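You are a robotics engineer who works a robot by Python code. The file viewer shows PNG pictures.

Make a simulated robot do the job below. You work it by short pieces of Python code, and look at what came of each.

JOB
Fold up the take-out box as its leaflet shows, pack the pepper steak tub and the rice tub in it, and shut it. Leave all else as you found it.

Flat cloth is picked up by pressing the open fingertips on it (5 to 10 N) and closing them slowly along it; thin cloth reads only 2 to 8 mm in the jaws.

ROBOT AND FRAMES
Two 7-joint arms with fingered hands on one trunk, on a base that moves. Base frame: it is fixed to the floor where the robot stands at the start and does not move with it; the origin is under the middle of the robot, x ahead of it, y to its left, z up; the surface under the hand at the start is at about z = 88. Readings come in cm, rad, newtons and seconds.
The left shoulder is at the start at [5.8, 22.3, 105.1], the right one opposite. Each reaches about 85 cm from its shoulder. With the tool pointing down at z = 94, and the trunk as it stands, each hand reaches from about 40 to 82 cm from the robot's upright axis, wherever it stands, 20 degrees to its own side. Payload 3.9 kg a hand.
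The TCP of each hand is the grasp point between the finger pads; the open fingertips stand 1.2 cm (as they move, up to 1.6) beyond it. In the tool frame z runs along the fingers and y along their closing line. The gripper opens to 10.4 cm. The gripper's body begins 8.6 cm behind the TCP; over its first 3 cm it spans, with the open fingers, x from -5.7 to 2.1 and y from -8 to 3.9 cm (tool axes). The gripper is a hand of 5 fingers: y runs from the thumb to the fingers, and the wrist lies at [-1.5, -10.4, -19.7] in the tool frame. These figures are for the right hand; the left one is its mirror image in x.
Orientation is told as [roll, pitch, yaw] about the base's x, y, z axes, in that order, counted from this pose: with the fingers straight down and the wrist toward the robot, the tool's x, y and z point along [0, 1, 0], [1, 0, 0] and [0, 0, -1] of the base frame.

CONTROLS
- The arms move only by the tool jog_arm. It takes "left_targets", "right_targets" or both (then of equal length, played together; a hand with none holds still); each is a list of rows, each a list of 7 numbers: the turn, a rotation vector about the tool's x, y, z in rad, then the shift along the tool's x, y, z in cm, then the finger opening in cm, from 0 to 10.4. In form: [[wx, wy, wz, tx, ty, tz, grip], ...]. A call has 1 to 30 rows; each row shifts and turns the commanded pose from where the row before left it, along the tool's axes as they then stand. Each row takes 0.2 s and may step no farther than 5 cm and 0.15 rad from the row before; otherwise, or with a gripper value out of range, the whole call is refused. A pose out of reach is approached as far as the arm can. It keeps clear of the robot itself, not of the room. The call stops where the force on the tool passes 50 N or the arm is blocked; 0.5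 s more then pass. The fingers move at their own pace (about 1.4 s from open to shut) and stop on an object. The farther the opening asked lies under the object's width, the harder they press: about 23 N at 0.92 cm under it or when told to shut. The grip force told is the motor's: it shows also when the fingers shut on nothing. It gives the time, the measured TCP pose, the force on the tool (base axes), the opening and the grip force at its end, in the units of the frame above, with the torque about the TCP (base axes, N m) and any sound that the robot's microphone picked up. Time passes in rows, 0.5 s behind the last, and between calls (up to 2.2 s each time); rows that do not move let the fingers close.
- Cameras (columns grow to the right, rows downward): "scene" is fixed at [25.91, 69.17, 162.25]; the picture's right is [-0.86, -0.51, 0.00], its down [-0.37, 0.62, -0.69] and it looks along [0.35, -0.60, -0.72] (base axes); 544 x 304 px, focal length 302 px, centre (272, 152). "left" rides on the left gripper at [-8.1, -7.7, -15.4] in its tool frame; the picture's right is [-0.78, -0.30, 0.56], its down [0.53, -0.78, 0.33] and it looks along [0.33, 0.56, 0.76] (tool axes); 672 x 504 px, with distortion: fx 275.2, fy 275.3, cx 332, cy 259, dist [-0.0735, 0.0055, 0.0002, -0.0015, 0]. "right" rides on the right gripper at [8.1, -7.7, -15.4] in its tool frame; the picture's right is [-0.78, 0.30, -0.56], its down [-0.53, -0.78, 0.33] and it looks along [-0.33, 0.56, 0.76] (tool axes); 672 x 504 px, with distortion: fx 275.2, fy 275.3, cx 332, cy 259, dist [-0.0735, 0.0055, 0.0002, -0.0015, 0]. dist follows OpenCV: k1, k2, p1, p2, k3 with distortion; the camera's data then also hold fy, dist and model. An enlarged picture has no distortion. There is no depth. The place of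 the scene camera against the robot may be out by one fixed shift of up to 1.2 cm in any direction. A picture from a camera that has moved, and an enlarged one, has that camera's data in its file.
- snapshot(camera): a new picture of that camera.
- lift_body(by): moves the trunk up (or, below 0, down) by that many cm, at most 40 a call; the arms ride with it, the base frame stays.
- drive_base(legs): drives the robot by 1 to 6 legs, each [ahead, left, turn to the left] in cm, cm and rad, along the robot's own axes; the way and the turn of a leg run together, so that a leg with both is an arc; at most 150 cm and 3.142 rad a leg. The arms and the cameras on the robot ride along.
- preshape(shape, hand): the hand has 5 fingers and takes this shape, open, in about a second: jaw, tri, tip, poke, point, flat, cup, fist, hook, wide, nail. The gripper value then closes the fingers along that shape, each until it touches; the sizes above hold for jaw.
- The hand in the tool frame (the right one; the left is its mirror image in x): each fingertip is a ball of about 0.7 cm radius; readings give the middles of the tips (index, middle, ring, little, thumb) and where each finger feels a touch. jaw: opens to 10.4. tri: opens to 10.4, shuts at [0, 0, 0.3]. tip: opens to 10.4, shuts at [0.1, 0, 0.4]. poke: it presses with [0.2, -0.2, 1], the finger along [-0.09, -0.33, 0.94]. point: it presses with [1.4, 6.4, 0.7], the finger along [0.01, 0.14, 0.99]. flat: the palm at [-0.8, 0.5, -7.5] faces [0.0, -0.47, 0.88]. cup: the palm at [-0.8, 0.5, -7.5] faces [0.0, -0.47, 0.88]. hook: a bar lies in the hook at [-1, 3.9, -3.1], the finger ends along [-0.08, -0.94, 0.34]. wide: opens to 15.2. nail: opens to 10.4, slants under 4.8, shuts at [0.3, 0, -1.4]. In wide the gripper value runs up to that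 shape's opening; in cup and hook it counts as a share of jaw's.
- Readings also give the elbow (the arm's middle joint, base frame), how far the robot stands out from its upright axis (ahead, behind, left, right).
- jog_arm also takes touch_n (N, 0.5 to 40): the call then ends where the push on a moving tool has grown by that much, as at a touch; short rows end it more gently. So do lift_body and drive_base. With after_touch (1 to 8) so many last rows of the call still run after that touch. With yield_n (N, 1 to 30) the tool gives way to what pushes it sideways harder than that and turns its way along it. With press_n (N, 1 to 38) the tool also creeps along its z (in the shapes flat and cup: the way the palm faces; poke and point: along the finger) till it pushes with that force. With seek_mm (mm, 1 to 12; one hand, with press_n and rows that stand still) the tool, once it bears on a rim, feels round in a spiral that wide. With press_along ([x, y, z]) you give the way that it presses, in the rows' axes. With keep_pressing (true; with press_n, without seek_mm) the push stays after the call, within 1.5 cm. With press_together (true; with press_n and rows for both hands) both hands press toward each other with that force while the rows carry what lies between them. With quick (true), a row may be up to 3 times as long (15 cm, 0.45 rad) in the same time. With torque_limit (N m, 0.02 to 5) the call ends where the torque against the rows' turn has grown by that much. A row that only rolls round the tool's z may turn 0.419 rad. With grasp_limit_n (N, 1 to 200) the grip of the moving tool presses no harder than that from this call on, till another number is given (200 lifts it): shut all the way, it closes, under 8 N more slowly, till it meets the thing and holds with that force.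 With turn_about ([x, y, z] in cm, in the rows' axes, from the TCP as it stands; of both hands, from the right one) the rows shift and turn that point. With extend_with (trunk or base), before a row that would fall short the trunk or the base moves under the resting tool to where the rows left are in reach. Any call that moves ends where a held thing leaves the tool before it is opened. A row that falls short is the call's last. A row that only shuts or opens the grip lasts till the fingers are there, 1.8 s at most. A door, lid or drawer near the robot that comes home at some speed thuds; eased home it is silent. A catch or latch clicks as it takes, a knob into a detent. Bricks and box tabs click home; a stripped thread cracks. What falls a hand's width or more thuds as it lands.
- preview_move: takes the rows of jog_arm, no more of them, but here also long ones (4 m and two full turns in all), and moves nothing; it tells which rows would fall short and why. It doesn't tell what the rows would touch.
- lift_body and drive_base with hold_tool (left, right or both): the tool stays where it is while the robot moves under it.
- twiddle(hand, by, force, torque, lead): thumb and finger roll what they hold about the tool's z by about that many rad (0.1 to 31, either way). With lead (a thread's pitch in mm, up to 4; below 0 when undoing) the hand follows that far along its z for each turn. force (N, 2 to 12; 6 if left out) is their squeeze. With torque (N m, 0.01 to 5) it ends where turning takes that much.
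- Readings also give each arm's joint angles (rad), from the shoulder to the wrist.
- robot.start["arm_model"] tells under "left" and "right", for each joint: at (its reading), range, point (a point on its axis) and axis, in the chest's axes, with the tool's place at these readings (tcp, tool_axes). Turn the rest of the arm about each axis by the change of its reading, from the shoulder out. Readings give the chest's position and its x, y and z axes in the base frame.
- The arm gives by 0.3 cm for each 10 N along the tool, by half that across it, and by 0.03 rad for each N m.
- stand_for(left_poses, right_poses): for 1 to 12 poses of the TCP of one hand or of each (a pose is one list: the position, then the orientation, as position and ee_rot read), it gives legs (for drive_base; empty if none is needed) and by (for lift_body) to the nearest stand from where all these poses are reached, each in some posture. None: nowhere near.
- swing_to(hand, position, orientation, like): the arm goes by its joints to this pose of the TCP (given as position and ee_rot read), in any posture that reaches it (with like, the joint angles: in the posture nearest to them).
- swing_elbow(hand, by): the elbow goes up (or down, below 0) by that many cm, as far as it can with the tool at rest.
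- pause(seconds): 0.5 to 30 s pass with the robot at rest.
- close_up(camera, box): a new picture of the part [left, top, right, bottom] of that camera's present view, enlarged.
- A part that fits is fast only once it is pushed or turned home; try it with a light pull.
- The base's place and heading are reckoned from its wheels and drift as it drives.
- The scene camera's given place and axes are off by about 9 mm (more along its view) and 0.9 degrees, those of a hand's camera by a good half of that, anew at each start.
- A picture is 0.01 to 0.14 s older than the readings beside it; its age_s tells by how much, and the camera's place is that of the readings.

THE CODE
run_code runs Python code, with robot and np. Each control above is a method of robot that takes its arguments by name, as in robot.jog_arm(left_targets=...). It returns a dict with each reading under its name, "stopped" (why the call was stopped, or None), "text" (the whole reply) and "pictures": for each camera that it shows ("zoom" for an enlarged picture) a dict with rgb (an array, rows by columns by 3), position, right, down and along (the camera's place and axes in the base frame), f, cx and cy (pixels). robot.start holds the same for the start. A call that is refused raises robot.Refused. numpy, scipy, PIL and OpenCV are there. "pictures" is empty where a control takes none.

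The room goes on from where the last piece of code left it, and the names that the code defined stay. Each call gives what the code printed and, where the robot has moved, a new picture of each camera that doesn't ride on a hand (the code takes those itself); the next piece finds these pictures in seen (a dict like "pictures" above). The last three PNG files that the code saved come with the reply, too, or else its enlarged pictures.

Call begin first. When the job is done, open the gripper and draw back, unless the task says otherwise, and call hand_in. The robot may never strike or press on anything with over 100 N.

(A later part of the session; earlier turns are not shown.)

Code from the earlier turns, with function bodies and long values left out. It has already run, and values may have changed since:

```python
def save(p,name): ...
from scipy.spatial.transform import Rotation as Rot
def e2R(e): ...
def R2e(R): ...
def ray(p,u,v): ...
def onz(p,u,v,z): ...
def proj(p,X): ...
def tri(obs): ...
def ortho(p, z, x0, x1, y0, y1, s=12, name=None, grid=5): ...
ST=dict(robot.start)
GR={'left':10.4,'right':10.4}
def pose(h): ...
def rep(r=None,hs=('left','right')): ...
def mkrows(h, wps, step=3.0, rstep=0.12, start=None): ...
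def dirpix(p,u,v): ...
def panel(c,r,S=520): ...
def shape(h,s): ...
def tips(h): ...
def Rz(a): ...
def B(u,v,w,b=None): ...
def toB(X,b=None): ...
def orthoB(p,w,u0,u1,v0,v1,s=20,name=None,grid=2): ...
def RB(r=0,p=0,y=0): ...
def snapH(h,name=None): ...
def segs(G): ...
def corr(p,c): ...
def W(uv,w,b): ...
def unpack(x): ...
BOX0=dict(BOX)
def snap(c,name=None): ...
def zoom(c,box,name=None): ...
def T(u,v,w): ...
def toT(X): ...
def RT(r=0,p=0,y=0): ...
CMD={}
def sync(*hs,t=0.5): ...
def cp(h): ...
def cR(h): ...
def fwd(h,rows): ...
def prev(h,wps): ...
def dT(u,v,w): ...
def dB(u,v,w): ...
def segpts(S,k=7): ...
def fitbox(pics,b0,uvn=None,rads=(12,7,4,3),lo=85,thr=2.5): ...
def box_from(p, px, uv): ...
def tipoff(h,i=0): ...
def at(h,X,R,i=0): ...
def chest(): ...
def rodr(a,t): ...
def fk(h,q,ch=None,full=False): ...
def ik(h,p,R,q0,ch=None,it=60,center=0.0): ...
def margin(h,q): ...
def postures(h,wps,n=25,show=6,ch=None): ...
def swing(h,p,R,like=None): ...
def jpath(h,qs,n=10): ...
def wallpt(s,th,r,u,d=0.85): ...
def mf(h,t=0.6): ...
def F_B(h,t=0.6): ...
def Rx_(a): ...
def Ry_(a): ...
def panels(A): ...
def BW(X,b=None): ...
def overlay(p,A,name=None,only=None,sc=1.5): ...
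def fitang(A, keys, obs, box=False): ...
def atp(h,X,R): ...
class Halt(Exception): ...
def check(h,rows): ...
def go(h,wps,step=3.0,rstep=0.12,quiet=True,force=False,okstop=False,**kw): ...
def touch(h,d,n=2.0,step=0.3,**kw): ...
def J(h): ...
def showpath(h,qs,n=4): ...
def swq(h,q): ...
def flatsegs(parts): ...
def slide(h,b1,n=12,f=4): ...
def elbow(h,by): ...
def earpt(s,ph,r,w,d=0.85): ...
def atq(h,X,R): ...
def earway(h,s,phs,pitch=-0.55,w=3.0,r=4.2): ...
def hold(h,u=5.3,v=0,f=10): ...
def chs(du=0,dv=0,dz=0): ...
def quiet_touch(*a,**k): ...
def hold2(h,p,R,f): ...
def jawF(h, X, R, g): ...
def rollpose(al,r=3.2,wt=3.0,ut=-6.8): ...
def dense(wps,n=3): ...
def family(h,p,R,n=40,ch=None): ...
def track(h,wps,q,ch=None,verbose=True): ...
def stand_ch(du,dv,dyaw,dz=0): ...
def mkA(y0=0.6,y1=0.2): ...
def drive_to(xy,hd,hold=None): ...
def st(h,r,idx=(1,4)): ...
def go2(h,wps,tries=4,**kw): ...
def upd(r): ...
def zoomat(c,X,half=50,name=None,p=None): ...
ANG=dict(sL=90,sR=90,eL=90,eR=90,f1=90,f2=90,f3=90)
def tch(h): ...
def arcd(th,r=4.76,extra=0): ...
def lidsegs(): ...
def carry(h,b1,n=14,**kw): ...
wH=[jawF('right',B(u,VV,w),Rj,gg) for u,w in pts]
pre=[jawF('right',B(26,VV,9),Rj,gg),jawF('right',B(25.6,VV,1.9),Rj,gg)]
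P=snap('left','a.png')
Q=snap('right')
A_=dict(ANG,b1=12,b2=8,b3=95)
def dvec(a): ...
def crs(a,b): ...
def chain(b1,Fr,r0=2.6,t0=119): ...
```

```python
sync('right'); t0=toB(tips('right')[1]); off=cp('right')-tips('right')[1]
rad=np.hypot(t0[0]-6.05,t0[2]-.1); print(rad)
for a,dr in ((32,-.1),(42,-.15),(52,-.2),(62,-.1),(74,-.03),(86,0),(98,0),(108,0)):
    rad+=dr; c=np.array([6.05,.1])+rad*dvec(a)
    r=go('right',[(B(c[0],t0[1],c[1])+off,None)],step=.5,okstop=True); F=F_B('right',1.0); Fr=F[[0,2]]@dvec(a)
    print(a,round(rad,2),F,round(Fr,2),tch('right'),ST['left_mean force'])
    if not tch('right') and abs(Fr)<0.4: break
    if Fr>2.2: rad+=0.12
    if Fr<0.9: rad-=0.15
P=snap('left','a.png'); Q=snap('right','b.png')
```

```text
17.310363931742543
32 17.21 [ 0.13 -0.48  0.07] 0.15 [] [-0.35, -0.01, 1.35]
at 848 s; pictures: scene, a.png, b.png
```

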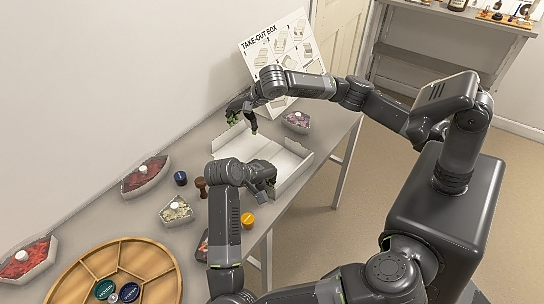

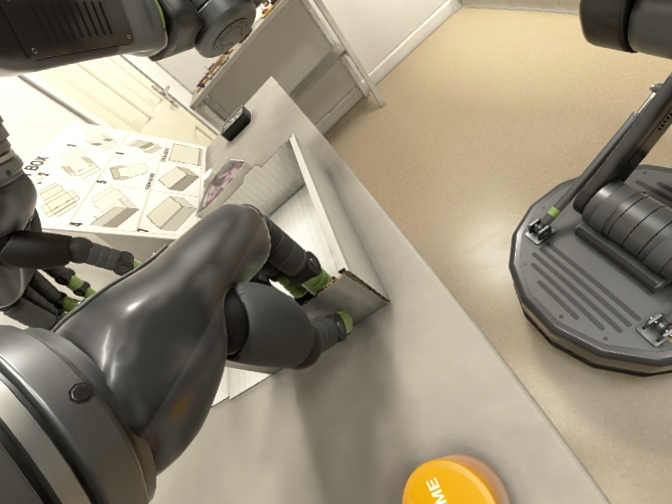

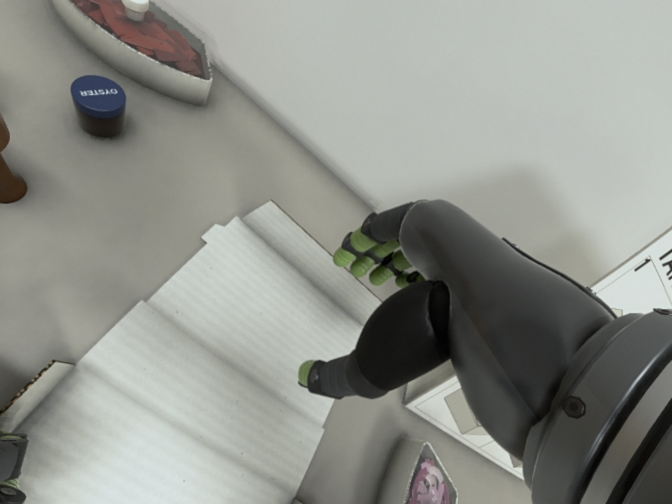

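```python
A_=dict(ANG,b1=0,b2=0,b3=82)
fitang(A_,['b3'],[(Q,'b2',5,237,217),(Q,'b2',2,201,237),(Q,'b3',1,271,200),(Q,'b1',1,142,300),(Q,'b1',2,323,427),(P,'f1',0,389,301),(P,'f1',2,293,134)],box=True)
ANG['b3']=A_['b3']
def tuckpose(b1,b2,b3,pitch,r=2.2,v=-3,g=0):
    H3=np.array([6.05,.1])+5.5*dvec(b1)+11.1*dvec(b1+b2); C=H3+r*dvec(b1+b2+b3); R=RB(0,pitch,0)
    return (B(C[0],v,C[1])-R@np.array([0,0,.35]),R,g)
b3=ANG['b3']
wT=[tuckpose(0,0,b3,0.12),tuckpose(10,5,b3,-0.12),tuckpose(20,10,b3,-0.35),tuckpose(35,14,b3,-0.62),tuckpose(50,14,b3,-0.85),tuckpose(65,12,b3,-1.05),tuckpose(78,10,b3,-1.22),tuckpose(89,10,b3,-1.38)]
up=(wT[0][0]+[0,0,6],wT[0][1],3.5)
for n in (5,6,7,8): print(n,check('right',mkrows('right',[up]+wT[:n],start=CMD['right']))[1][:200])
```

```text
{'b3': 81.6} res [-1. -1. -2.  1.  0.  0. -0.  0.  3.  3. -1.  2. -2.  2.] (array([-9.93, -0.09]), np.float64(-0.069))
5 every row is in reach
right fingertips at the last pose, as now bent (base frame): [[68.5, 8.4, 106.6], [68.2, 6.8, 106.5], [67.7, 5.1, 106.9], [66.6, 3.8, 107.8], [62.8, 8.8, 100.2]]
6 every row is in reach
right fingertips at the last pose, as now bent (base frame): [[64.1, 9.2, 108.2], [63.8, 7.5, 108.2], [63.2, 5.9, 108.5], [61.9, 4.5, 109.2], [59.7, 9.3, 100.9]]
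7 every row is in reach
right fingertips at the last pose, as now bent (base frame): [[60.1, 9.8, 108.8], [59.8, 8.1, 108.8], [59.2, 6.5, 109.0], [57.8, 5.2, 109.5], [57.0, 9.8, 100.8]]
8 every row is in reach
right fingertips at the last pose, as now bent (base frame): [[56.3, 10.4, 108.6], [56.0, 8.8, 108.6], [55.4, 7.2, 108.7], [53.9, 5.9, 109.1], [54.5, 10.2, 100.2]]
at 848 s; pictures: scene
```

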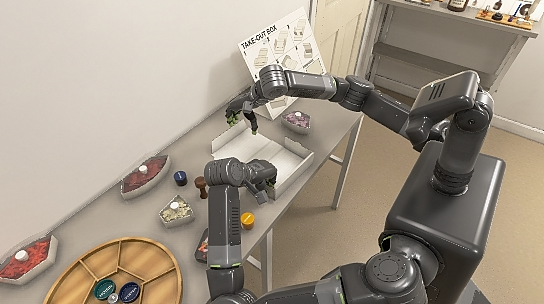

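```python
go('right',[(cp('right')+[0,0,1],None,3.5,3),up],step=1); sync('right')
go('right',[(wT[0][0],wT[0][1],3.5)],step=.8,touch_n=5)
r=go('right',[(None,None,0,9)],grasp_limit_n=7,okstop=True); print(F_B('right'),ST['right_grip_force'],tch('right'))
for w in wT[1:5]:
    r=go('right',[w],step=.7,rstep=.06,okstop=True); print(F_B('right'),ST['right_width'],ST['right_grip_force'],tch('right'),ST['left_mean force'])
    if r['stopped']: break
P=snap('left'); Q=snap('right'); A_=dict(ANG,b1=50,b2=14); overlay(P,A_,'a.png',sc=1); overlay(Q,A_,'b.png',sc=1);
```

```text
[-0.07 -0.07 -0.39] 7.1 [(0, array([23.22, -2.32,  2.11])), (1, array([23.32, -3.94,  2.11])), (3, array([23.62, -6.9 ,  3.47])), (4, array([23.15, -2.72,  2.25]))]
[ 2.33 -1.17  0.33] 0.19 7.6 [(0, array([22.44, -2.3 ,  5.97])), (1, array([22.48, -3.95,  5.91])), (2, array([22.49, -5.69,  6.34])), (3, array([22.25, -6.9 ,  7.39])), (4, array([22.12, -2.77,  6.01]))] [-2.07, 1.04, 1.8]
[ 1.68 -1.18  0.25] 0.15 7.2 [(0, array([20.43, -2.58,  9.15])), (1, array([20.44, -4.25,  9.43])), (2, array([20.41, -5.73,  9.63])), (3, array([19.81, -7.16, 10.66])), (4, array([20.06, -2.95,  9.44]))] [-2.25, 1.15, 1.37]
[ 0.95 -0.47 -0.04] 0.17 7.2 [(0, array([16.92, -2.43, 13.31])), (1, array([16.91, -4.07, 13.49])), (2, array([16.83, -5.74, 13.72])), (3, array([15.98, -7.1 , 14.56])), (4, array([16.56, -2.86, 13.47]))] [-0.85, 0.61, 1.43]
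[ 0.19 -0.2  -0.07] 0.17 6.8 [(0, array([13.11, -2.59, 15.67])), (1, array([13.09, -4.27, 15.81])), (2, array([12.78, -5.87, 16.04])), (3, array([11.87, -7.09, 16.64])), (4, array([12.81, -3.01, 15.61]))] [-0.4, 0.44, 1.98]
at 867 s; pictures: scene, a.png, b.png
```

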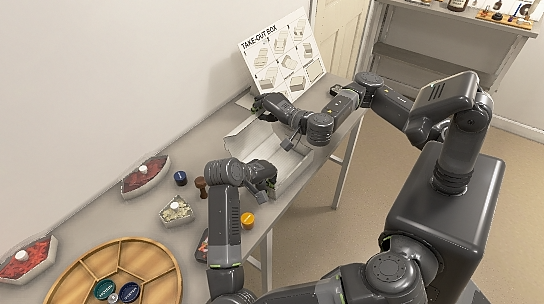

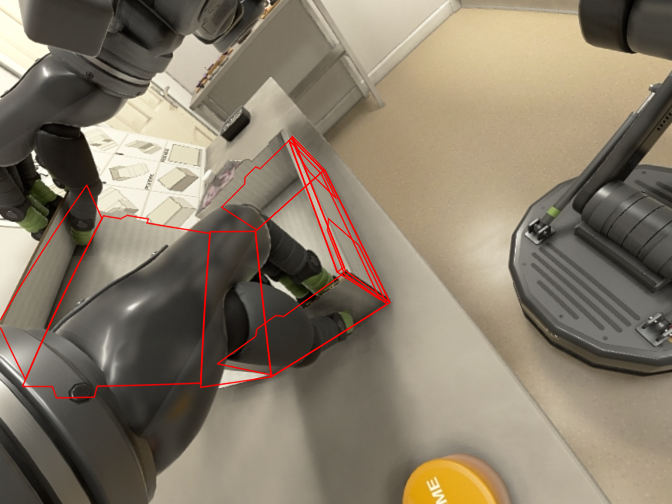

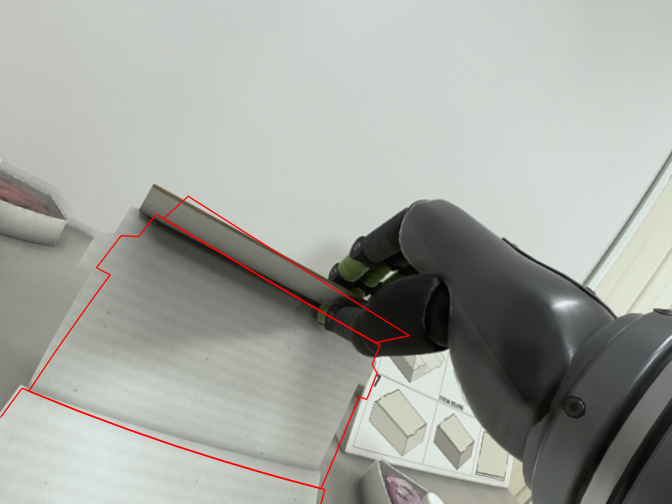

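```python
for w in wT[5:]:
    r=go('right',[w],step=.7,rstep=.06,okstop=True,touch_n=6); print(F_B('right'),ST['right_width'],ST['right_grip_force'],ST['left_mean force'],J('right'))
    if r['stopped']: break
P=snap('left'); Q=snap('right'); A_=dict(ANG,b1=89,b2=10); overlay(P,A_,'a.png',sc=1); overlay(Q,A_,'b.png',sc=1)
zoomat('scene',B(2,0,7),60,'c.png');
```

```text
[ 0.13 -0.26 -0.11] 0.18 6.7 [-0.61, 0.08, 2.09] [ 1.73  0.4  -1.55  2.17 -0.13 -1.83  1.52]
[ 0.47 -0.13  0.19] 0.18 7.3 [-0.4, 0.66, 2.35] [ 1.72  0.37 -1.67  2.25 -0.38 -1.96  1.52]
[ 0.71 -0.27  0.12] 0.18 6.9 [-0.85, 0.35, 2.42] [ 1.57  0.35 -1.7   2.29 -0.73 -1.99  1.39]
at 875 s; pictures: scene, a.png, b.png, c.png
```

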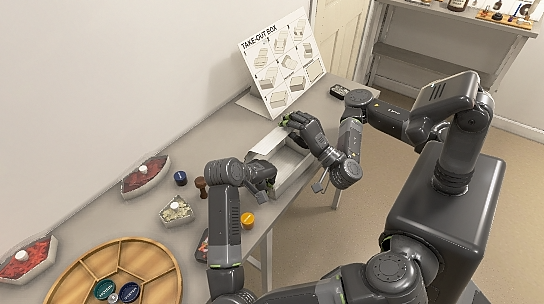

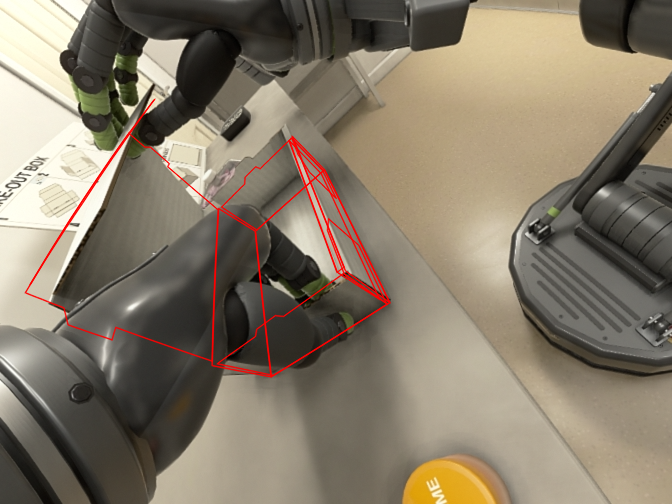

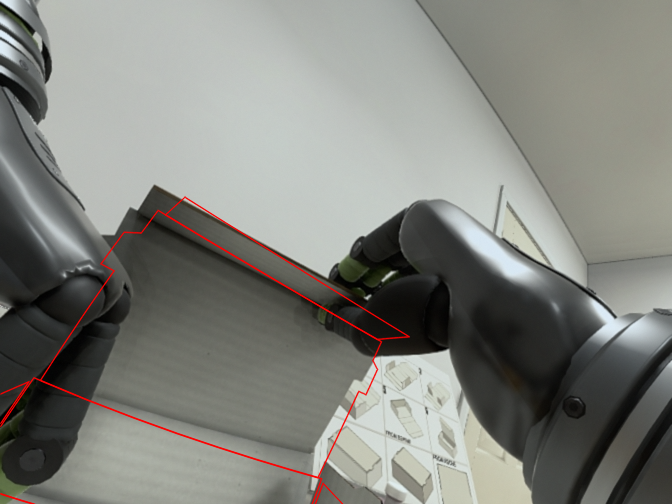

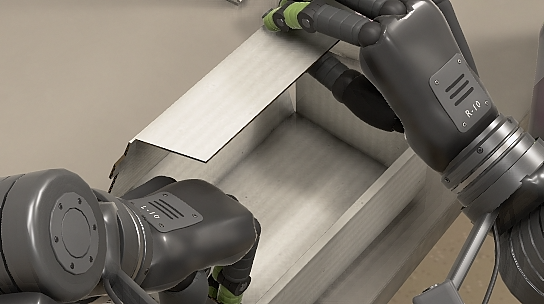

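```python
r=go('right',[(cp('right')+dB(-0.3,0,-0.6),None)],step=.2,okstop=True,touch_n=6); print(F_B('right'))
P=snap('left'); Q=snap('right'); A_=dict(ANG,b1=89,b2=14); overlay(P,A_,'a.png',sc=1); overlay(Q,A_,'b.png',sc=1)
zoomat('right',B(6,-9.6,4),70,'c.png');
```

```text
[ 0.03 -1.81  1.34]
at 877 s; pictures: scene, a.png, b.png, c.png
```

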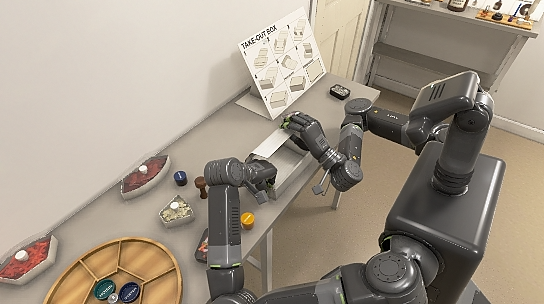

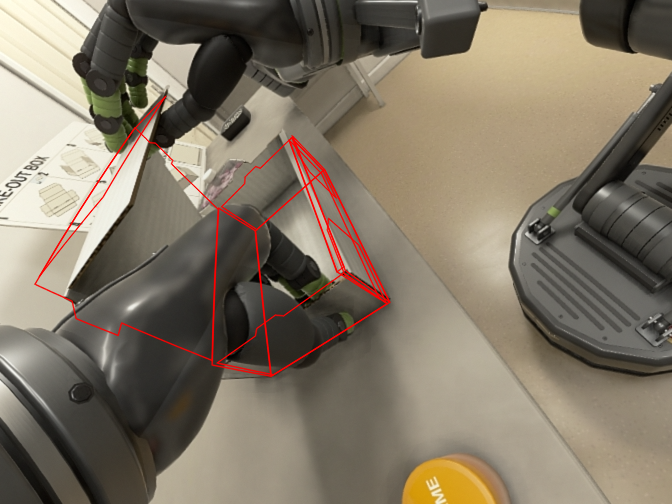

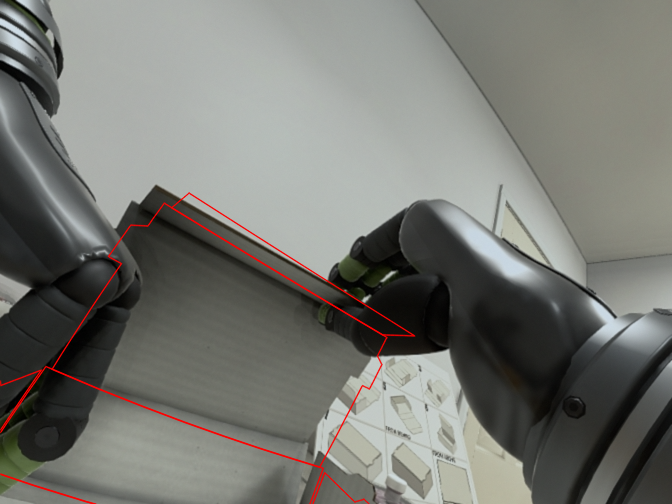

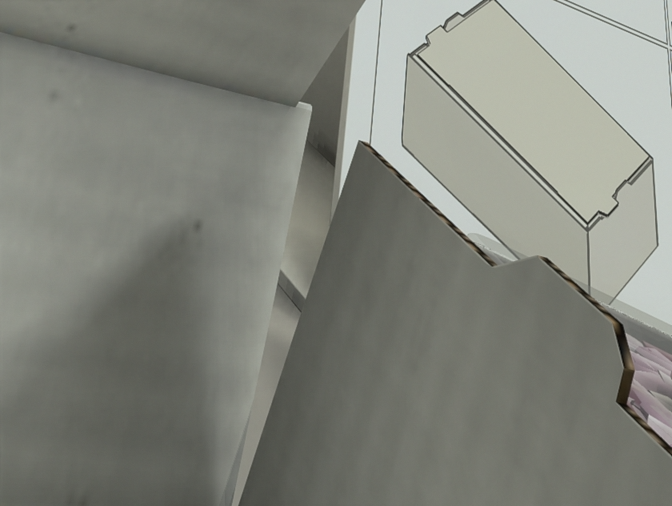

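```python
r=go('right',[(cp('right')+dB(-0.5,0.3,0.5),None)],step=.2,okstop=True,touch_n=6); print(F_B('right'))
for w in (wT[6],wT[5],tuckpose(48,4,b3,-0.7)):
    r=go('right',[w],step=.7,rstep=.06,okstop=True,touch_n=6); print(F_B('right'))
go('right',[(None,None,3.5,7)],okstop=True); sync('right')
go('right',[(cp('right')-cR('right')[:,2]*5,None)],step=.7)
go('left',[(None,None,3.0,6)],okstop=True); sync('left')
go('left',[(cp('left')+[0,0,6],None),(T(-12,15,18),RT(0,0,-0.6))],step=1.5)
go('right',[(T(-12,-14,22),RT(0,-0.1,0.3))],step=2); sync('left','right')
P=snap('left','a.png'); Q=snap('right','b.png')
```

```text
[ 0.6  -0.77  0.06]
[ 0.28 -0.63 -0.23]
[-0.07 -0.5   0.08]
t=886.1 STOP:stopped in row 6 (right hand): the arm was blocked (forearm on something outside); the commanded pose is now the measured one
  right p=[ 63.88   8.3  103.63] e=[-0.002, -0.915, -0.165] F=[0.3 0.2 1. ] w=0.31 g=7.3
  | left_touch: [[-0.74, -0.23, 0.38], [0.99, -0.33, 0.12], [2.67, -0.37, 0.05], [4.1, -0.36, -1.27], [-0.03, -0.44, 0.37]]
  | right_touch: [[0.56, 0.44, 0.43], [-1.09, 0.45, 0.41], [-2.79, 0.5, -0.04], -, [0.03, 0.24, 0.06]]
  | right joints allow a turn about the tool's z of: [1.222, -4.712]
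  | the right forearm leant on something, up to 46 N
  | hardest press of base, trunk or arm so far: 43 N
  | stops so far: 1
  | stopped in row 6 (right hand): the arm was blocked (forearm on something outside); the commanded pose is now the measured one
[ 0.29 -0.24  0.7 ]
t=890.9 STOP:stopped in row 4 (right hand): the arm was blocked (forearm on something outside); the commanded pose is now the measured one
  right p=[ 62.85   7.87 104.04] e=[-0.008, -0.901, -0.165] F=[0.1 0.8 0. ] w=3.41 g=0.1
  | left_touch: [[-0.67, -0.19, 0.36], [1.03, -0.31, 0.24], [2.68, -0.38, -0.06], -, [-0.05, -0.36, 0.39]]
  | right joints allow a turn about the tool's z of: [1.047, -4.712]
  | the right forearm leant on something, up to 51 N
  | hardest press of base, trunk or arm so far: 48 N
  | stops so far: 2
  | stopped in row 4 (right hand): the arm was blocked (forearm on something outside); the commanded pose is now the measured one
Traceback (most recent call last):
  File "code108", line 6, in <module>
    go('right',[(cp('right')-cR('right')[:,2]*5,None)],step=.7)
    ~~^^^^^^^^^^^^^^^^^^^^^^^^^^^^^^^^^^^^^^^^^^^^^^^^^^^^^^^^^
  File "code31", line 31, in go
    raise Halt('stopped')
Halt: stopped
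at 891 s; hardest press of base, trunk or arm so far: 48 N; pictures: scene
```

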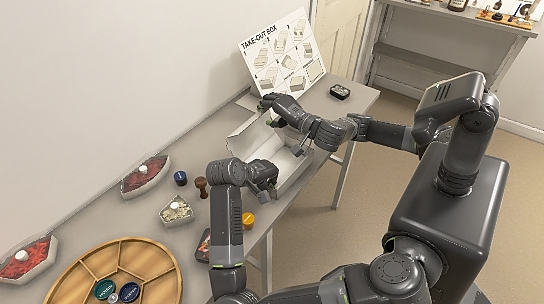

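```python
sync('right'); print(ST['text'])
p,R,pts,_=fk('right',J('right'),None,True); print(toT(pts))
zoomat('scene',pts[3],70,'a.png'); snap('left','b.png');
```

```text
t: 891.4
left_position: [52.14, 22.96, 90.77]
left_ee_rot: [0.008, -0.144, -1.768]
left_contact_force: [-0.5, -0.2, -1.1]
left_mean force: [0.08, 0.04, -0.33]
left_torque: [0.09, -0.01, -0.04]
left_width: 0.0
left_grip_force: 14.8
left_shape: jaw
left_fingertips: [[-0.69, 0.34, 0.36], [0.98, 0.29, 0.24], [2.82, 0.15, 0.0], [4.18, 0.2, -1.2], [-0.1, -0.91, 0.33]]
left_touch: [[-0.66, -0.15, 0.32], [0.98, -0.34, 0.18], [2.67, -0.38, 0.02], -, [-0.03, -0.46, 0.41]]
left_joint angles: [1.237, 0.684, -0.749, 1.806, 1.799, -1.506, -0.67]
left_elbow: [40.18, 56.02, 93.58]
right_position: [62.82, 7.84, 104.05]
right_ee_rot: [-0.008, -0.901, -0.167]
right_contact_force: [-0.1, -0.2, -0.4]
right_mean force: [-0.23, -0.08, -0.28]
right_torque: [-0.03, 0.04, 0.01]
right_width: 3.41
right_grip_force: 0.1
right_shape: jaw
right_fingertips: [[0.6, 2.52, 0.41], [-1.07, 2.49, 0.4], [-2.72, 2.47, 0.04], [-4.28, 2.77, -1.22], [0.03, -2.58, 0.31]]
right_joint angles: [1.3, 0.276, -1.028, 2.105, -0.262, -1.731, 1.009]
right_elbow: [39.27, -15.94, 92.51]
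the right forearm leant on something, up to 36 N
trunk travel left (down, up): [-17.4, 21.7]
robot x, y, heading: [6.82, 16.94, -0.088]
stands out: [59.4, 42.7, 49.9, 36.8]
chest position: [8.29, 16.72, 105.66]
chest axes: [[0.9828, -0.0877, -0.1628], [0.089, 0.996, 0.0006], [0.1621, -0.0151, 0.9867]]
hardest press of base, trunk or arm so far: 48 N
stops so far: 2
[[-51.84 -16.27  17.12]
 [-51.82 -23.22  17.11]
 [-43.23 -25.88  13.14]
 [-22.33 -30.43   4.63]
 [-21.14 -21.87   9.41]
 [-22.74  -4.45  20.22]
 [-17.25  -4.91  20.11]]
at 891 s; hardest press of base, trunk or arm so far: 48 N; pictures: scene, a.png, b.png
```

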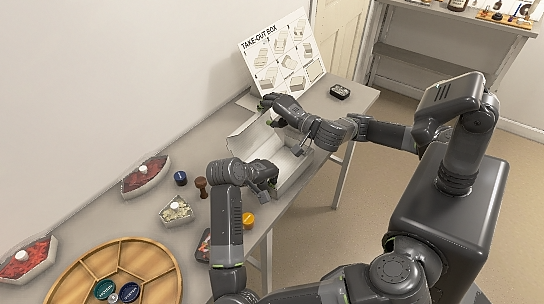

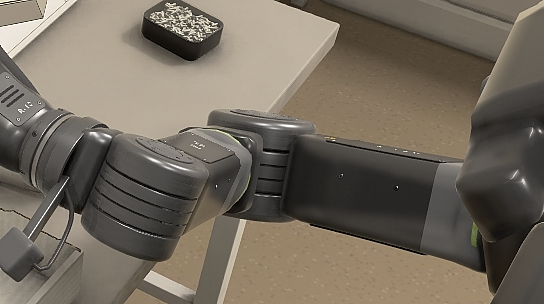

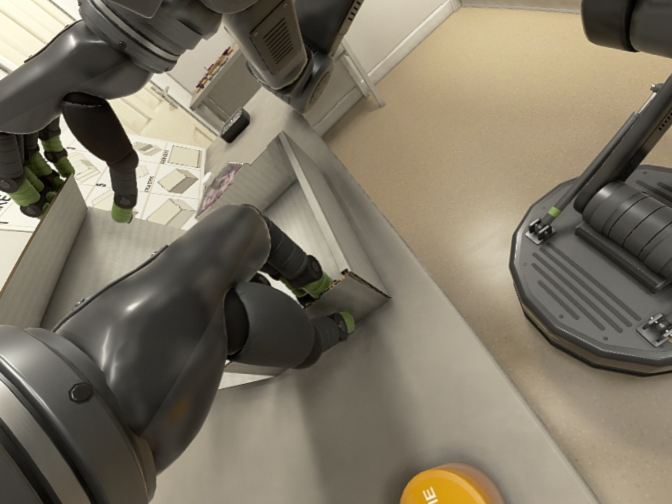

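```python
r=upd(robot.swing_elbow(hand='right',by=12)); rep(r,('right',)); sync('right'); print(J('right'),toT(ST['right_elbow'])); rep(ST,('right',))
go('left',[(None,None,3.0,6)],okstop=True); sync('left')
r=upd(robot.swing_elbow(hand='left',by=10)); rep(r,('left',)); sync('left'); print(J('left'),toT(ST['left_elbow']))
snap('right','a.png'); snap('left','b.png');
```

```text
t=892.2 STOP:stopped (right hand): the arm was blocked (forearm on something outside); the commanded pose is now the measured one
  right p=[ 62.92   8.16 103.64] e=[-0.011, -0.9, -0.161] F=[ 0.9  0.9 -0.8] w=3.41 g=0.1
  | left_touch: [[-0.74, -0.16, 0.36], [1.02, -0.25, 0.22], [2.74, -0.37, 0.0], -, [-0.11, -0.4, 0.44]]
  | right hand out of reach, approached as far as the arm can: row 1
  | the right forearm leant on something, up to 47 N
  | hardest press of base, trunk or arm so far: 48 N
  | stops so far: 3
  | stopped (right hand): the arm was blocked (forearm on something outside); the commanded pose is now the measured one
[ 1.3   0.28 -1.04  2.1  -0.26 -1.73  1.02] [-21.75 -30.56   4.74]
t=892.7
  right p=[ 62.89   8.15 103.64] e=[-0.013, -0.899, -0.162] F=[-0.2 -0.6 -0.1] w=3.41 g=0.1
  | left_mean force: [-0.32, 0.42, 0.35]
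  | left_touch: [[-0.63, -0.07, 0.31], [1.06, -0.29, 0.19], [2.73, -0.37, -0.03], -, [0.0, -0.42, 0.39]]
  | right_mean force: [0.22, -0.01, -0.26]
  | the right forearm leant on something, up to 34 N
  | hardest press of base, trunk or arm so far: 48 N
  | stops so far: 3
t=897.9
  left p=[52.46 22.94 90.54] e=[0.006, -0.146, -1.768] F=[-0.2 -0.3  0.5] w=3.05 g=0.0
  | the right forearm leant on something, up to 42 N
  | hardest press of base, trunk or arm so far: 48 N
  | stops so far: 3
[ 1.66  0.85 -1.35  1.79  2.1  -1.16 -0.82] [-28.4   45.12  15.82]
at 898 s; hardest press of base, trunk or arm so far: 48 N; pictures: scene, a.png, b.png
```

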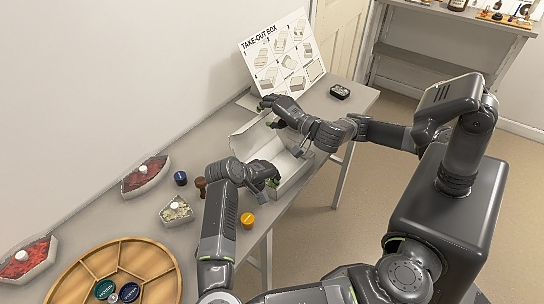

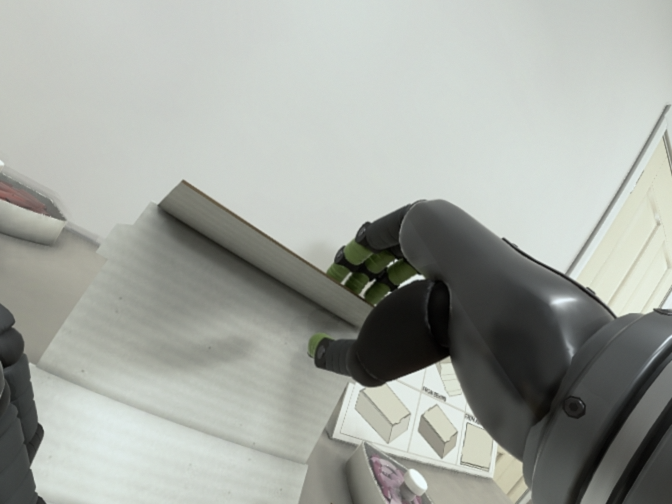

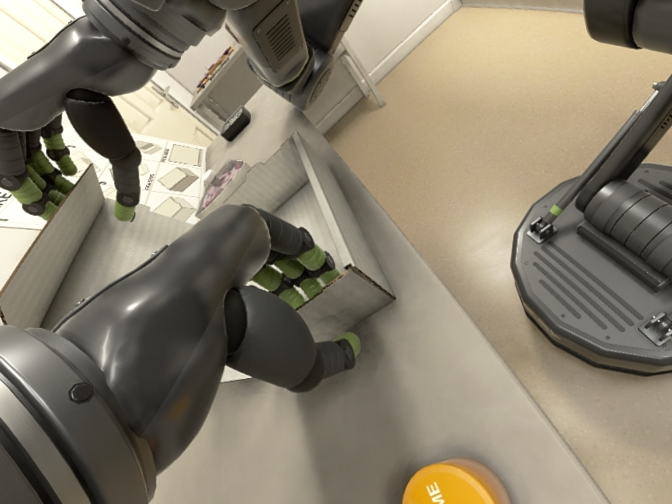

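```python
r=upd(robot.lift_body(by=4)); rep(r); sync('left','right'); rep(); print(toT(ST['right_elbow']),toT(ST['left_elbow']))
```

```text
t=899.2 STOP:the arm was blocked (right forearm on something outside, ahead, 0.88 m up); the commanded pose is now the measured one
  left p=[52.42 22.97 90.51] e=[0.006, -0.146, -1.768] F=[-0.6  0.5 -0.2] w=3.05 g=0.1
  right p=[ 62.82   8.09 103.83] e=[-0.014, -0.9, -0.163] F=[ 0.5 -0.1  0.8] w=3.41 g=0.0
  | the right forearm leant on something, up to 43 N
  | hardest press of base, trunk or arm so far: 48 N
  | stops so far: 4
  | stopped: the arm was blocked (right forearm on something outside, ahead, 0.88 m up); the commanded pose is now the measured one
t=899.7
  left p=[52.43 22.99 90.51] e=[0.006, -0.148, -1.768] F=[0.7 0.3 0.2] w=3.05 g=0.0
  right p=[ 63.02   8.09 103.75] e=[-0.014, -0.902, -0.162] F=[-0.2  0.5  0.7] w=3.41 g=0.1
  | left_mean force: [0.27, -0.35, -0.28]
  | right_mean force: [0.62, -0.31, 0.15]
  | the right forearm leant on something, up to 33 N
  | hardest press of base, trunk or arm so far: 48 N
  | stops so far: 4
[-21.89 -30.2    4.35] [-28.2   44.97  15.6 ]
at 900 s; hardest press of base, trunk or arm so far: 48 N; pictures: scene
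```

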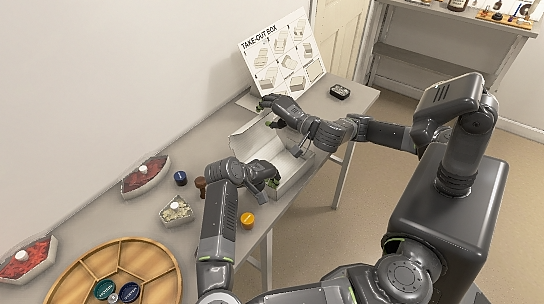

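```python
go('left',[(cp('left')+[0,0,7],None)],step=2.5,okstop=True)
r=upd(robot.drive_base(legs=[[-4,0,0]])); rep(r); sync('left','right'); rep(); print(toT(ST['right_elbow']),toT(ST['left_elbow']),ST['robot x, y, heading'])
```

```text
t=902.1
  left p=[49.09 23.33 97.37] e=[0.003, -0.146, -1.768] F=[ 0.4 -1.  -0.3] w=3.05 g=0.1
  right p=[ 59.54   8.47 103.54] e=[-0.012, -0.896, -0.162] F=[ 0.4 -0.6  0. ] w=3.41 g=0.2
  | the right forearm leant on something, up to 29 N
  | hardest press of base, trunk or arm so far: 48 N
  | stops so far: 4
t=902.7
  left p=[49.06 23.32 97.38] e=[0.003, -0.146, -1.768] F=[0.  0.  0.8] w=3.05 g=0.1
  right p=[ 59.51   8.47 103.55] e=[-0.012, -0.896, -0.162] F=[0.2 0.1 0.2] w=3.41 g=0.0
  | left_mean force: [0.41, -0.1, 0.03]
  | right_mean force: [-0.67, 0.07, 0.11]
  | hardest press of base, trunk or arm so far: 48 N
  | stops so far: 4
[-25.48 -30.42   4.52] [-31.31  44.22  18.63] [2.89, 17.02, -0.09]
at 903 s; hardest press of base, trunk or arm so far: 48 N; pictures: scene
```

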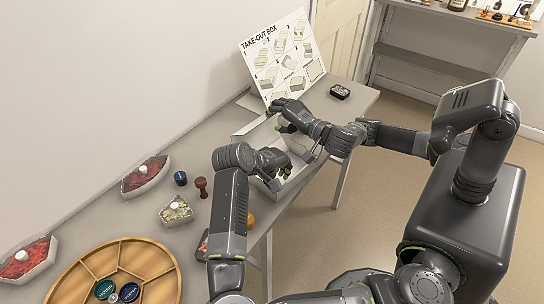

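```python
r=upd(robot.drive_base(legs=[[-5,0,0]])); sync('left','right')
r=upd(robot.lift_body(by=6)); rep(r); sync('left','right')
r=upd(robot.swing_elbow(hand='right',by=12)); rep(r,('right',)); sync('right'); print(J('right'),toT(ST['right_elbow']),toT(ST['left_elbow']),ST['chest position'])
def elb_clear(E):
    e=toT(E); return np.hypot(max(0,-18.4-e[0]),max(0,e[2]))
def predict(h,rows):
    q=J(h); p,R=CMD[h]; worst=99; ch=chest()
    for i,w in enumerate(rows):
        p=p+R@np.array(w[3:6]); R=R@Rot.from_rotvec(w[:3]).as_matrix()
        if i%3==2 or i==len(rows)-1:
            q,e=ik(h,p,R,q,ch,it=8); worst=min(worst,elb_clear(fk(h,q,ch,True)[2][3]))
    return worst
_go=go
def go(h,wps,step=3.0,rstep=0.12,quiet=True,force=False,okstop=False,**kw):
    rows=mkrows(h,wps,step,rstep,start=CMD[h])
    wv=predict(h,rows)
    if wv<11 and not force: raise Halt('elbow would come within %.1f cm of the table'%wv)
    if not force:
        ok,t=check(h,rows)
        if not ok: raise Halt('preview: '+t)
    N=30 if (wv>17 or 'press_n' in kw) else 6
    for i in range(0,len(rows),N):
        ch=rows[i:i+N]
        r=upd(robot.jog_arm(**{h+'_targets':ch},**kw)); GR[h]=ch[-1][6]
        bad=r['stopped'] or 'out of reach' in r['text'] or 'short by' in r['text']
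        if bad or 'press_n' in kw or 'yield_n' in kw: CMD[h]=pose(h)
        else: CMD[h]=fwd(h,ch)
        if 'leant' in r['text'] or 'blocked' in r['text']: rep(r,(h,)); raise Halt('arm contact')
        if bad:
            rep(r,(h,))
            if okstop: return r
            raise Halt('stopped')
        if elb_clear(ST[h+'_elbow'])<10.5 and not force: rep(r,(h,)); raise Halt('elbow near table %s'%toT(ST[h+'_elbow']))
    if not quiet: rep(r,(h,))
    return r
P=snap('left','a.png'); Q=snap('right','b.png')
```

```text
t=905.9
  left p=[ 44.2   23.71 103.42] e=[0.005, -0.144, -1.767] F=[-0.1  0.4  0.1] w=3.05 g=0.1
  right p=[ 54.58   8.72 109.49] e=[-0.014, -0.897, -0.155] F=[-0.2  0.6 -0.1] w=3.41 g=0.1
  | hardest press of base, trunk or arm so far: 48 N
  | stops so far: 4
t=907.8
  right p=[ 54.46   8.78 109.65] e=[-0.01, -0.901, -0.157] F=[-0.7  0.1  0.6] w=3.41 g=0.0
  | hardest press of base, trunk or arm so far: 48 N
  | stops so far: 4
[ 1.28  0.32 -1.1   2.04 -0.21 -1.67  1.1 ] [-32.59 -31.39  12.6 ] [-35.74  39.34  16.44] [-1.97, 17.74, 111.96]
at 908 s; hardest press of base, trunk or arm so far: 48 N; pictures: scene, a.png, b.png
```

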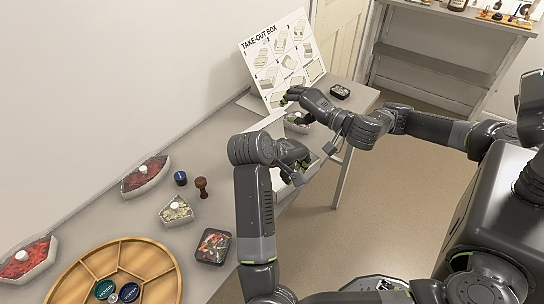

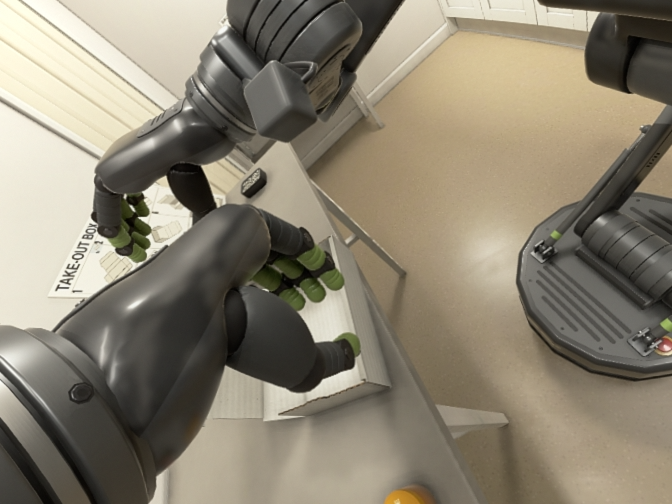

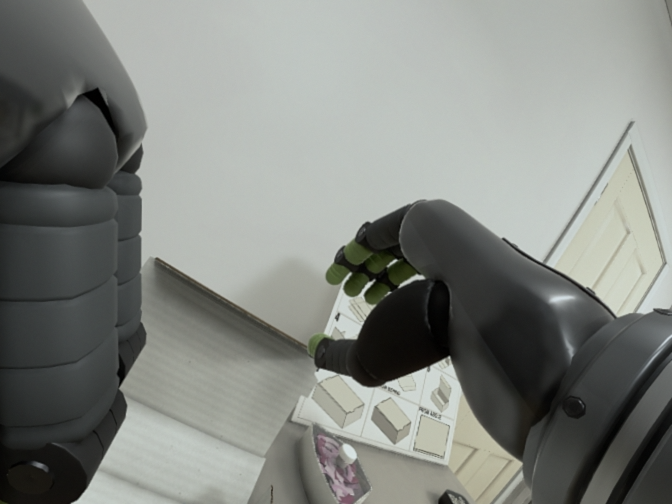

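```python
def rep(r=None,hs=('left','right')):
    r=r or ST
    s='t=%.1f'%r['t']+(' STOP:%s'%r['stopped'] if r.get('stopped') else '')
    for h in hs:
        s+='\n  %s T=%s e=%s F=%s w=%.2f g=%.1f elbT=%s'%(h,toT(r[h+'_position']),np.round(r[h+'_ee_rot'],3).tolist(),np.array(r[h+'_contact_force']),r[h+'_width'],r[h+'_grip_force'],toT(r[h+'_elbow']).round(0))
    for l in r['text'].split('\n'):
        if any(k in l for k in('leant','blocked','reach','short','heard','_touch')): s+='\n  | '+l
    print(s)
go('left',[(T(-16,18,22),RT(0,0,-0.7))],step=2)
go('right',[(T(-13,-12,25),RT(0,-0.4,0.1)),(T(-14,-15,23),RT(0,0,0.4))],step=2); sync('left','right'); rep(); print(J('left'),J('right'))
P=snap('left','a.png'); Q=snap('right','b.png')
```

```text
t=914.8
  left T=[-16.33  17.8   22.32] e=[-0.001, -0.003, -0.788] F=[ 0.2 -0.4 -0.8] w=3.05 g=0.0 elbT=[-38.  44.  22.]
  right T=[-13.99 -15.02  23.14] e=[0.007, 0.003, 0.301] F=[ 0.2 -0.4 -0.2] w=3.41 g=0.0 elbT=[-34. -41.  23.]
[ 1.55  0.79 -0.79  1.78  1.48 -1.64  0.22] [ 1.58  0.6  -0.81  1.75  1.21 -1.77  0.56]
at 915 s; hardest press of base, trunk or arm so far: 48 N; pictures: scene, a.png, b.png
```

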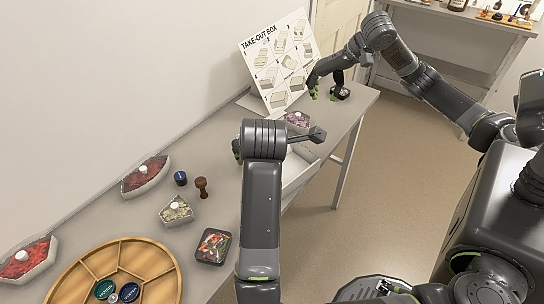

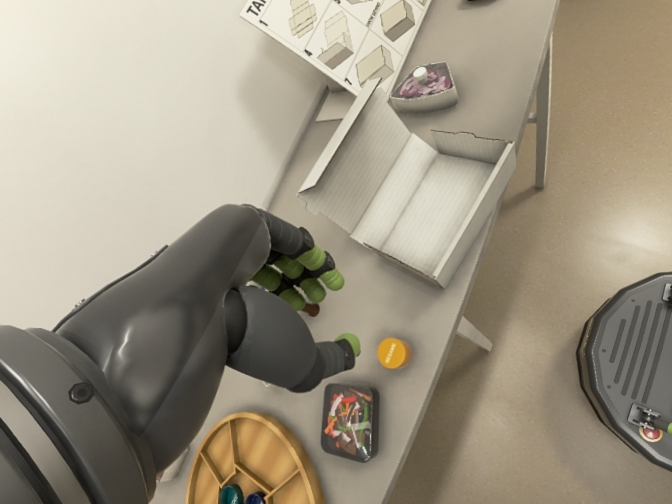

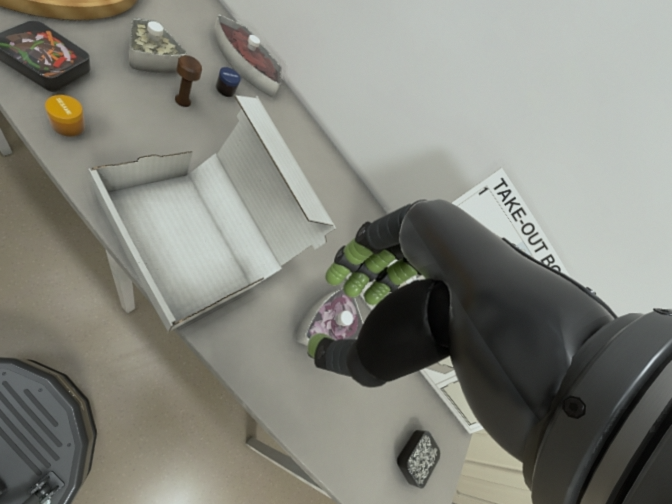

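```python
ANG.update(b1=45,b2=25,b3=82)
fitang(ANG,['b1','b2','b3'],[(P,'f1',0,444,288),(P,'f1',2,515,143),(P,'b1',2,412,133),(P,'b1',1,349,236),(P,'b3',2,379,80),(P,'b3',1,314,187),(P,'b2',5,298,192),(Q,'f1',1,90,169),(Q,'f1',2,169,329),(Q,'b3',1,236,97),(Q,'b3',2,311,221),(Q,'b1',1,216,155),(Q,'b1',2,281,266)],box=True)
overlay(P,ANG,'a.png'); print(panels(ANG)['b3'])
Zs=zoom('left',[300,370,400,470],'b.png'); Zr=zoom('right',[380,420,460,495],'c.png')
```

```text
{'b1': 49.1, 'b2': 27.2, 'b3': 81.3} res [ 1.  2. -1. -0.  0.  0.  0.  0.  1. -1.  0. -2. -2.  4. -1.  0.  1. -3.  1.  1. -1. -0.  0. -0.  1.  4.] (array([-12.1 ,   0.09]), np.float64(-0.185))
[[12.27  8.8  15.04]
 [ 7.87  7.6  16.86]
 [ 7.87 -7.6  16.86]
 [12.27 -8.8  15.04]]
at 915 s; hardest press of base, trunk or arm so far: 48 N; pictures: a.png, b.png, c.png
```

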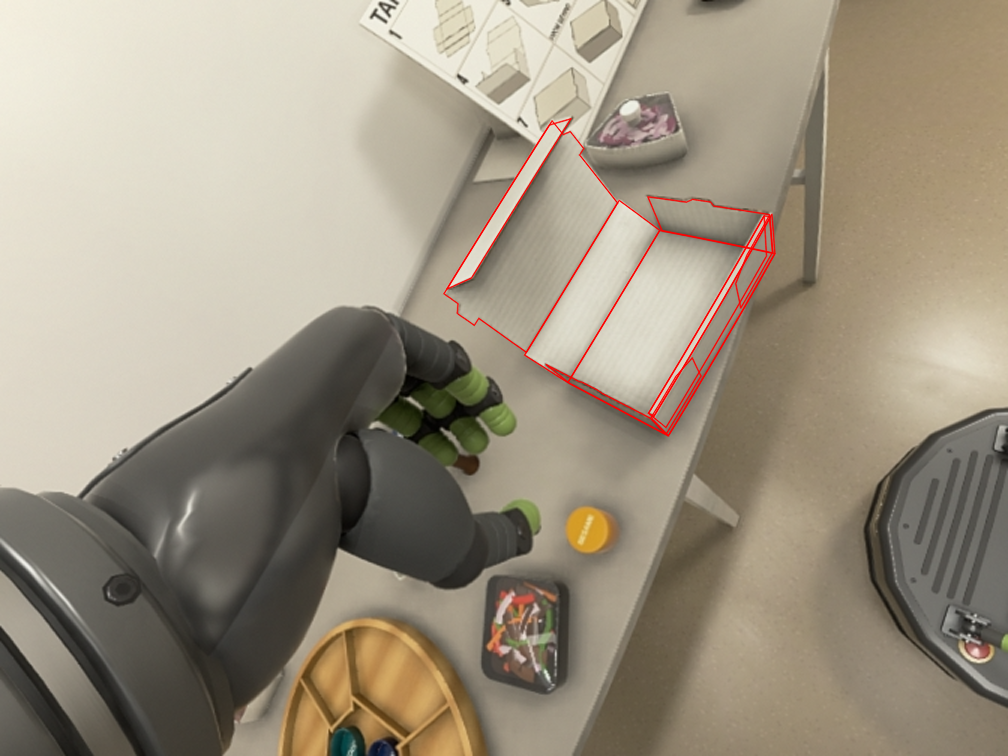

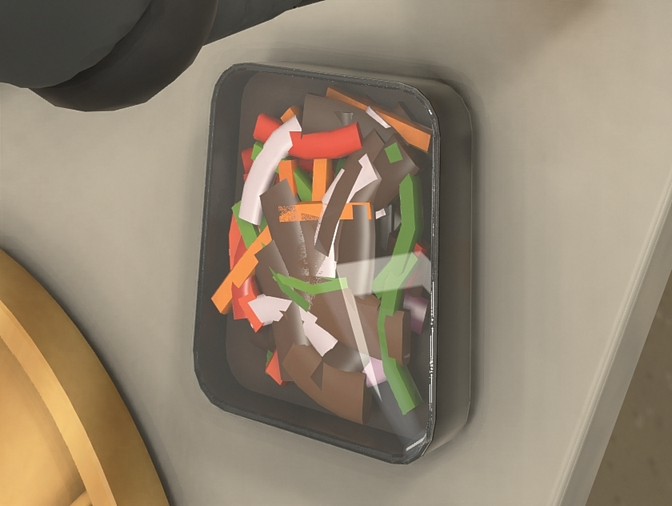

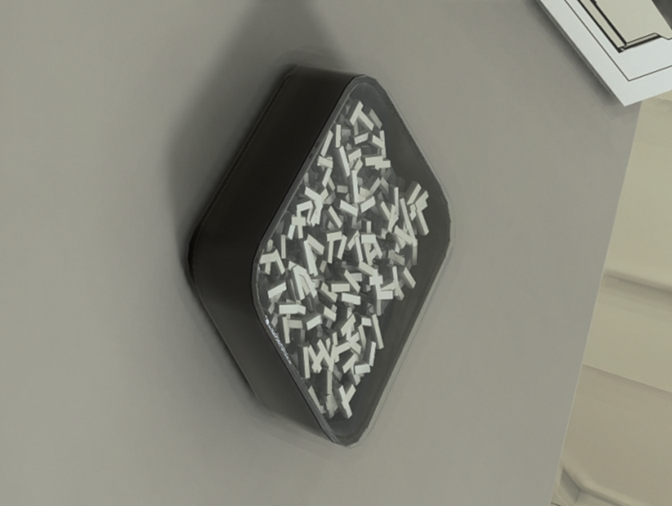

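```python
Rw=Rz(-np.pi/2+0.05)@RB(0,-0.12,0)
go('left',[(B(-2.3,9.8,11),Rw,4)],step=2); sync('left'); rep(ST,('left',))
go('left',[(B(-2.3,9.8,2.9),Rw,4)],step=1,touch_n=5)
r=go('left',[(None,None,0,9)],grasp_limit_n=8,okstop=True); sync('left')
r=carry('left',{'c':T(-8.5,0,0)[:2],'yaw':BOX0['yaw']-0.03},touch_n=8); rep(r,('left',))
P=snap('left'); Q=snap('right')
overlay(Q,ANG,'a.png');
```

```text
t=918.3
  left T=[-12.47  10.18  10.84] e=[-0.001, -0.12, -1.794] F=[0.6 0.8 0.5] w=3.96 g=0.1 elbT=[-34.  36.  16.]
t=929.3
  left T=[-10.5    9.93   2.92] e=[0.004, -0.122, -1.645] F=[ 0.4  0.4 -0.6] w=0.00 g=8.0 elbT=[-35.  36.  12.]
  | left_touch: [[-0.58, -0.01, 0.3], [0.93, -0.32, 0.4], [2.7, -0.42, 0.01], -, [0.18, -0.28, 0.38]]
at 929 s; hardest press of base, trunk or arm so far: 48 N; pictures: scene, a.png
```

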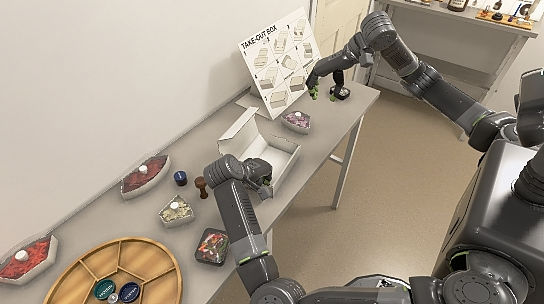

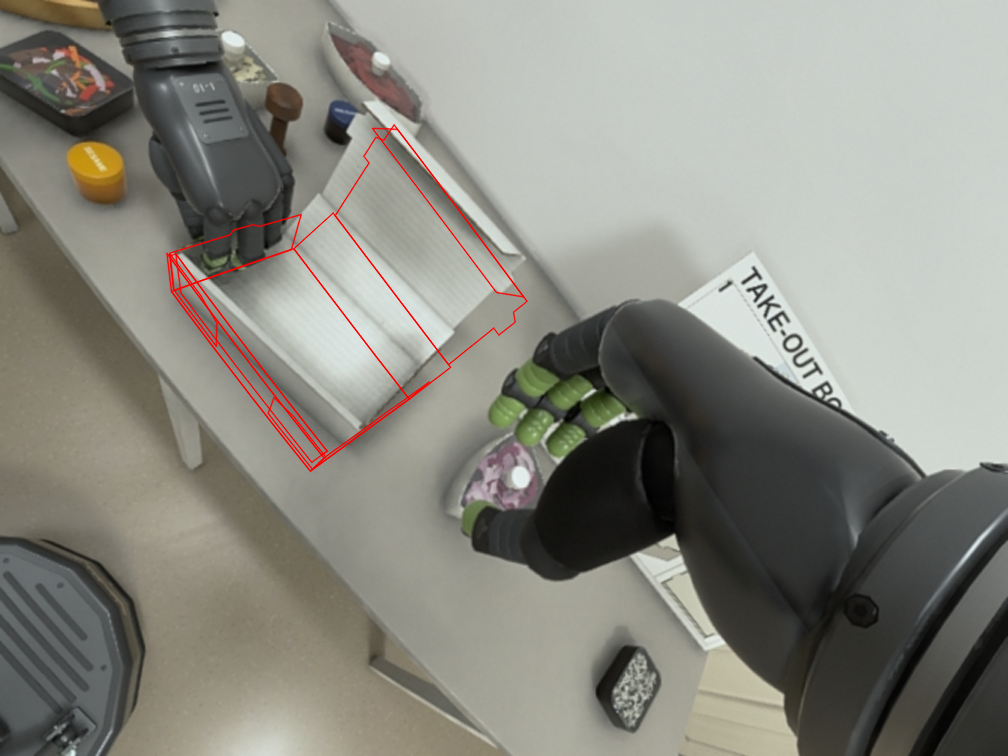

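```python
p,R=CMD['left']
go('left',[(p,Rz(-0.09)@R,None,6),(None,None,None,2)],touch_n=8)
go('left',[(None,None,3.0,6)],okstop=True); sync('left')
go('left',[(cp('left')+[0,0,7],None),(T(-13,20,20),RT(0,0,-0.7))],step=2); sync('left')
P=snap('left','a.png'); Q=snap('right','b.png')
```

```text
at 938 s; hardest press of base, trunk or arm so far: 48 N; pictures: scene, a.png, b.png
```

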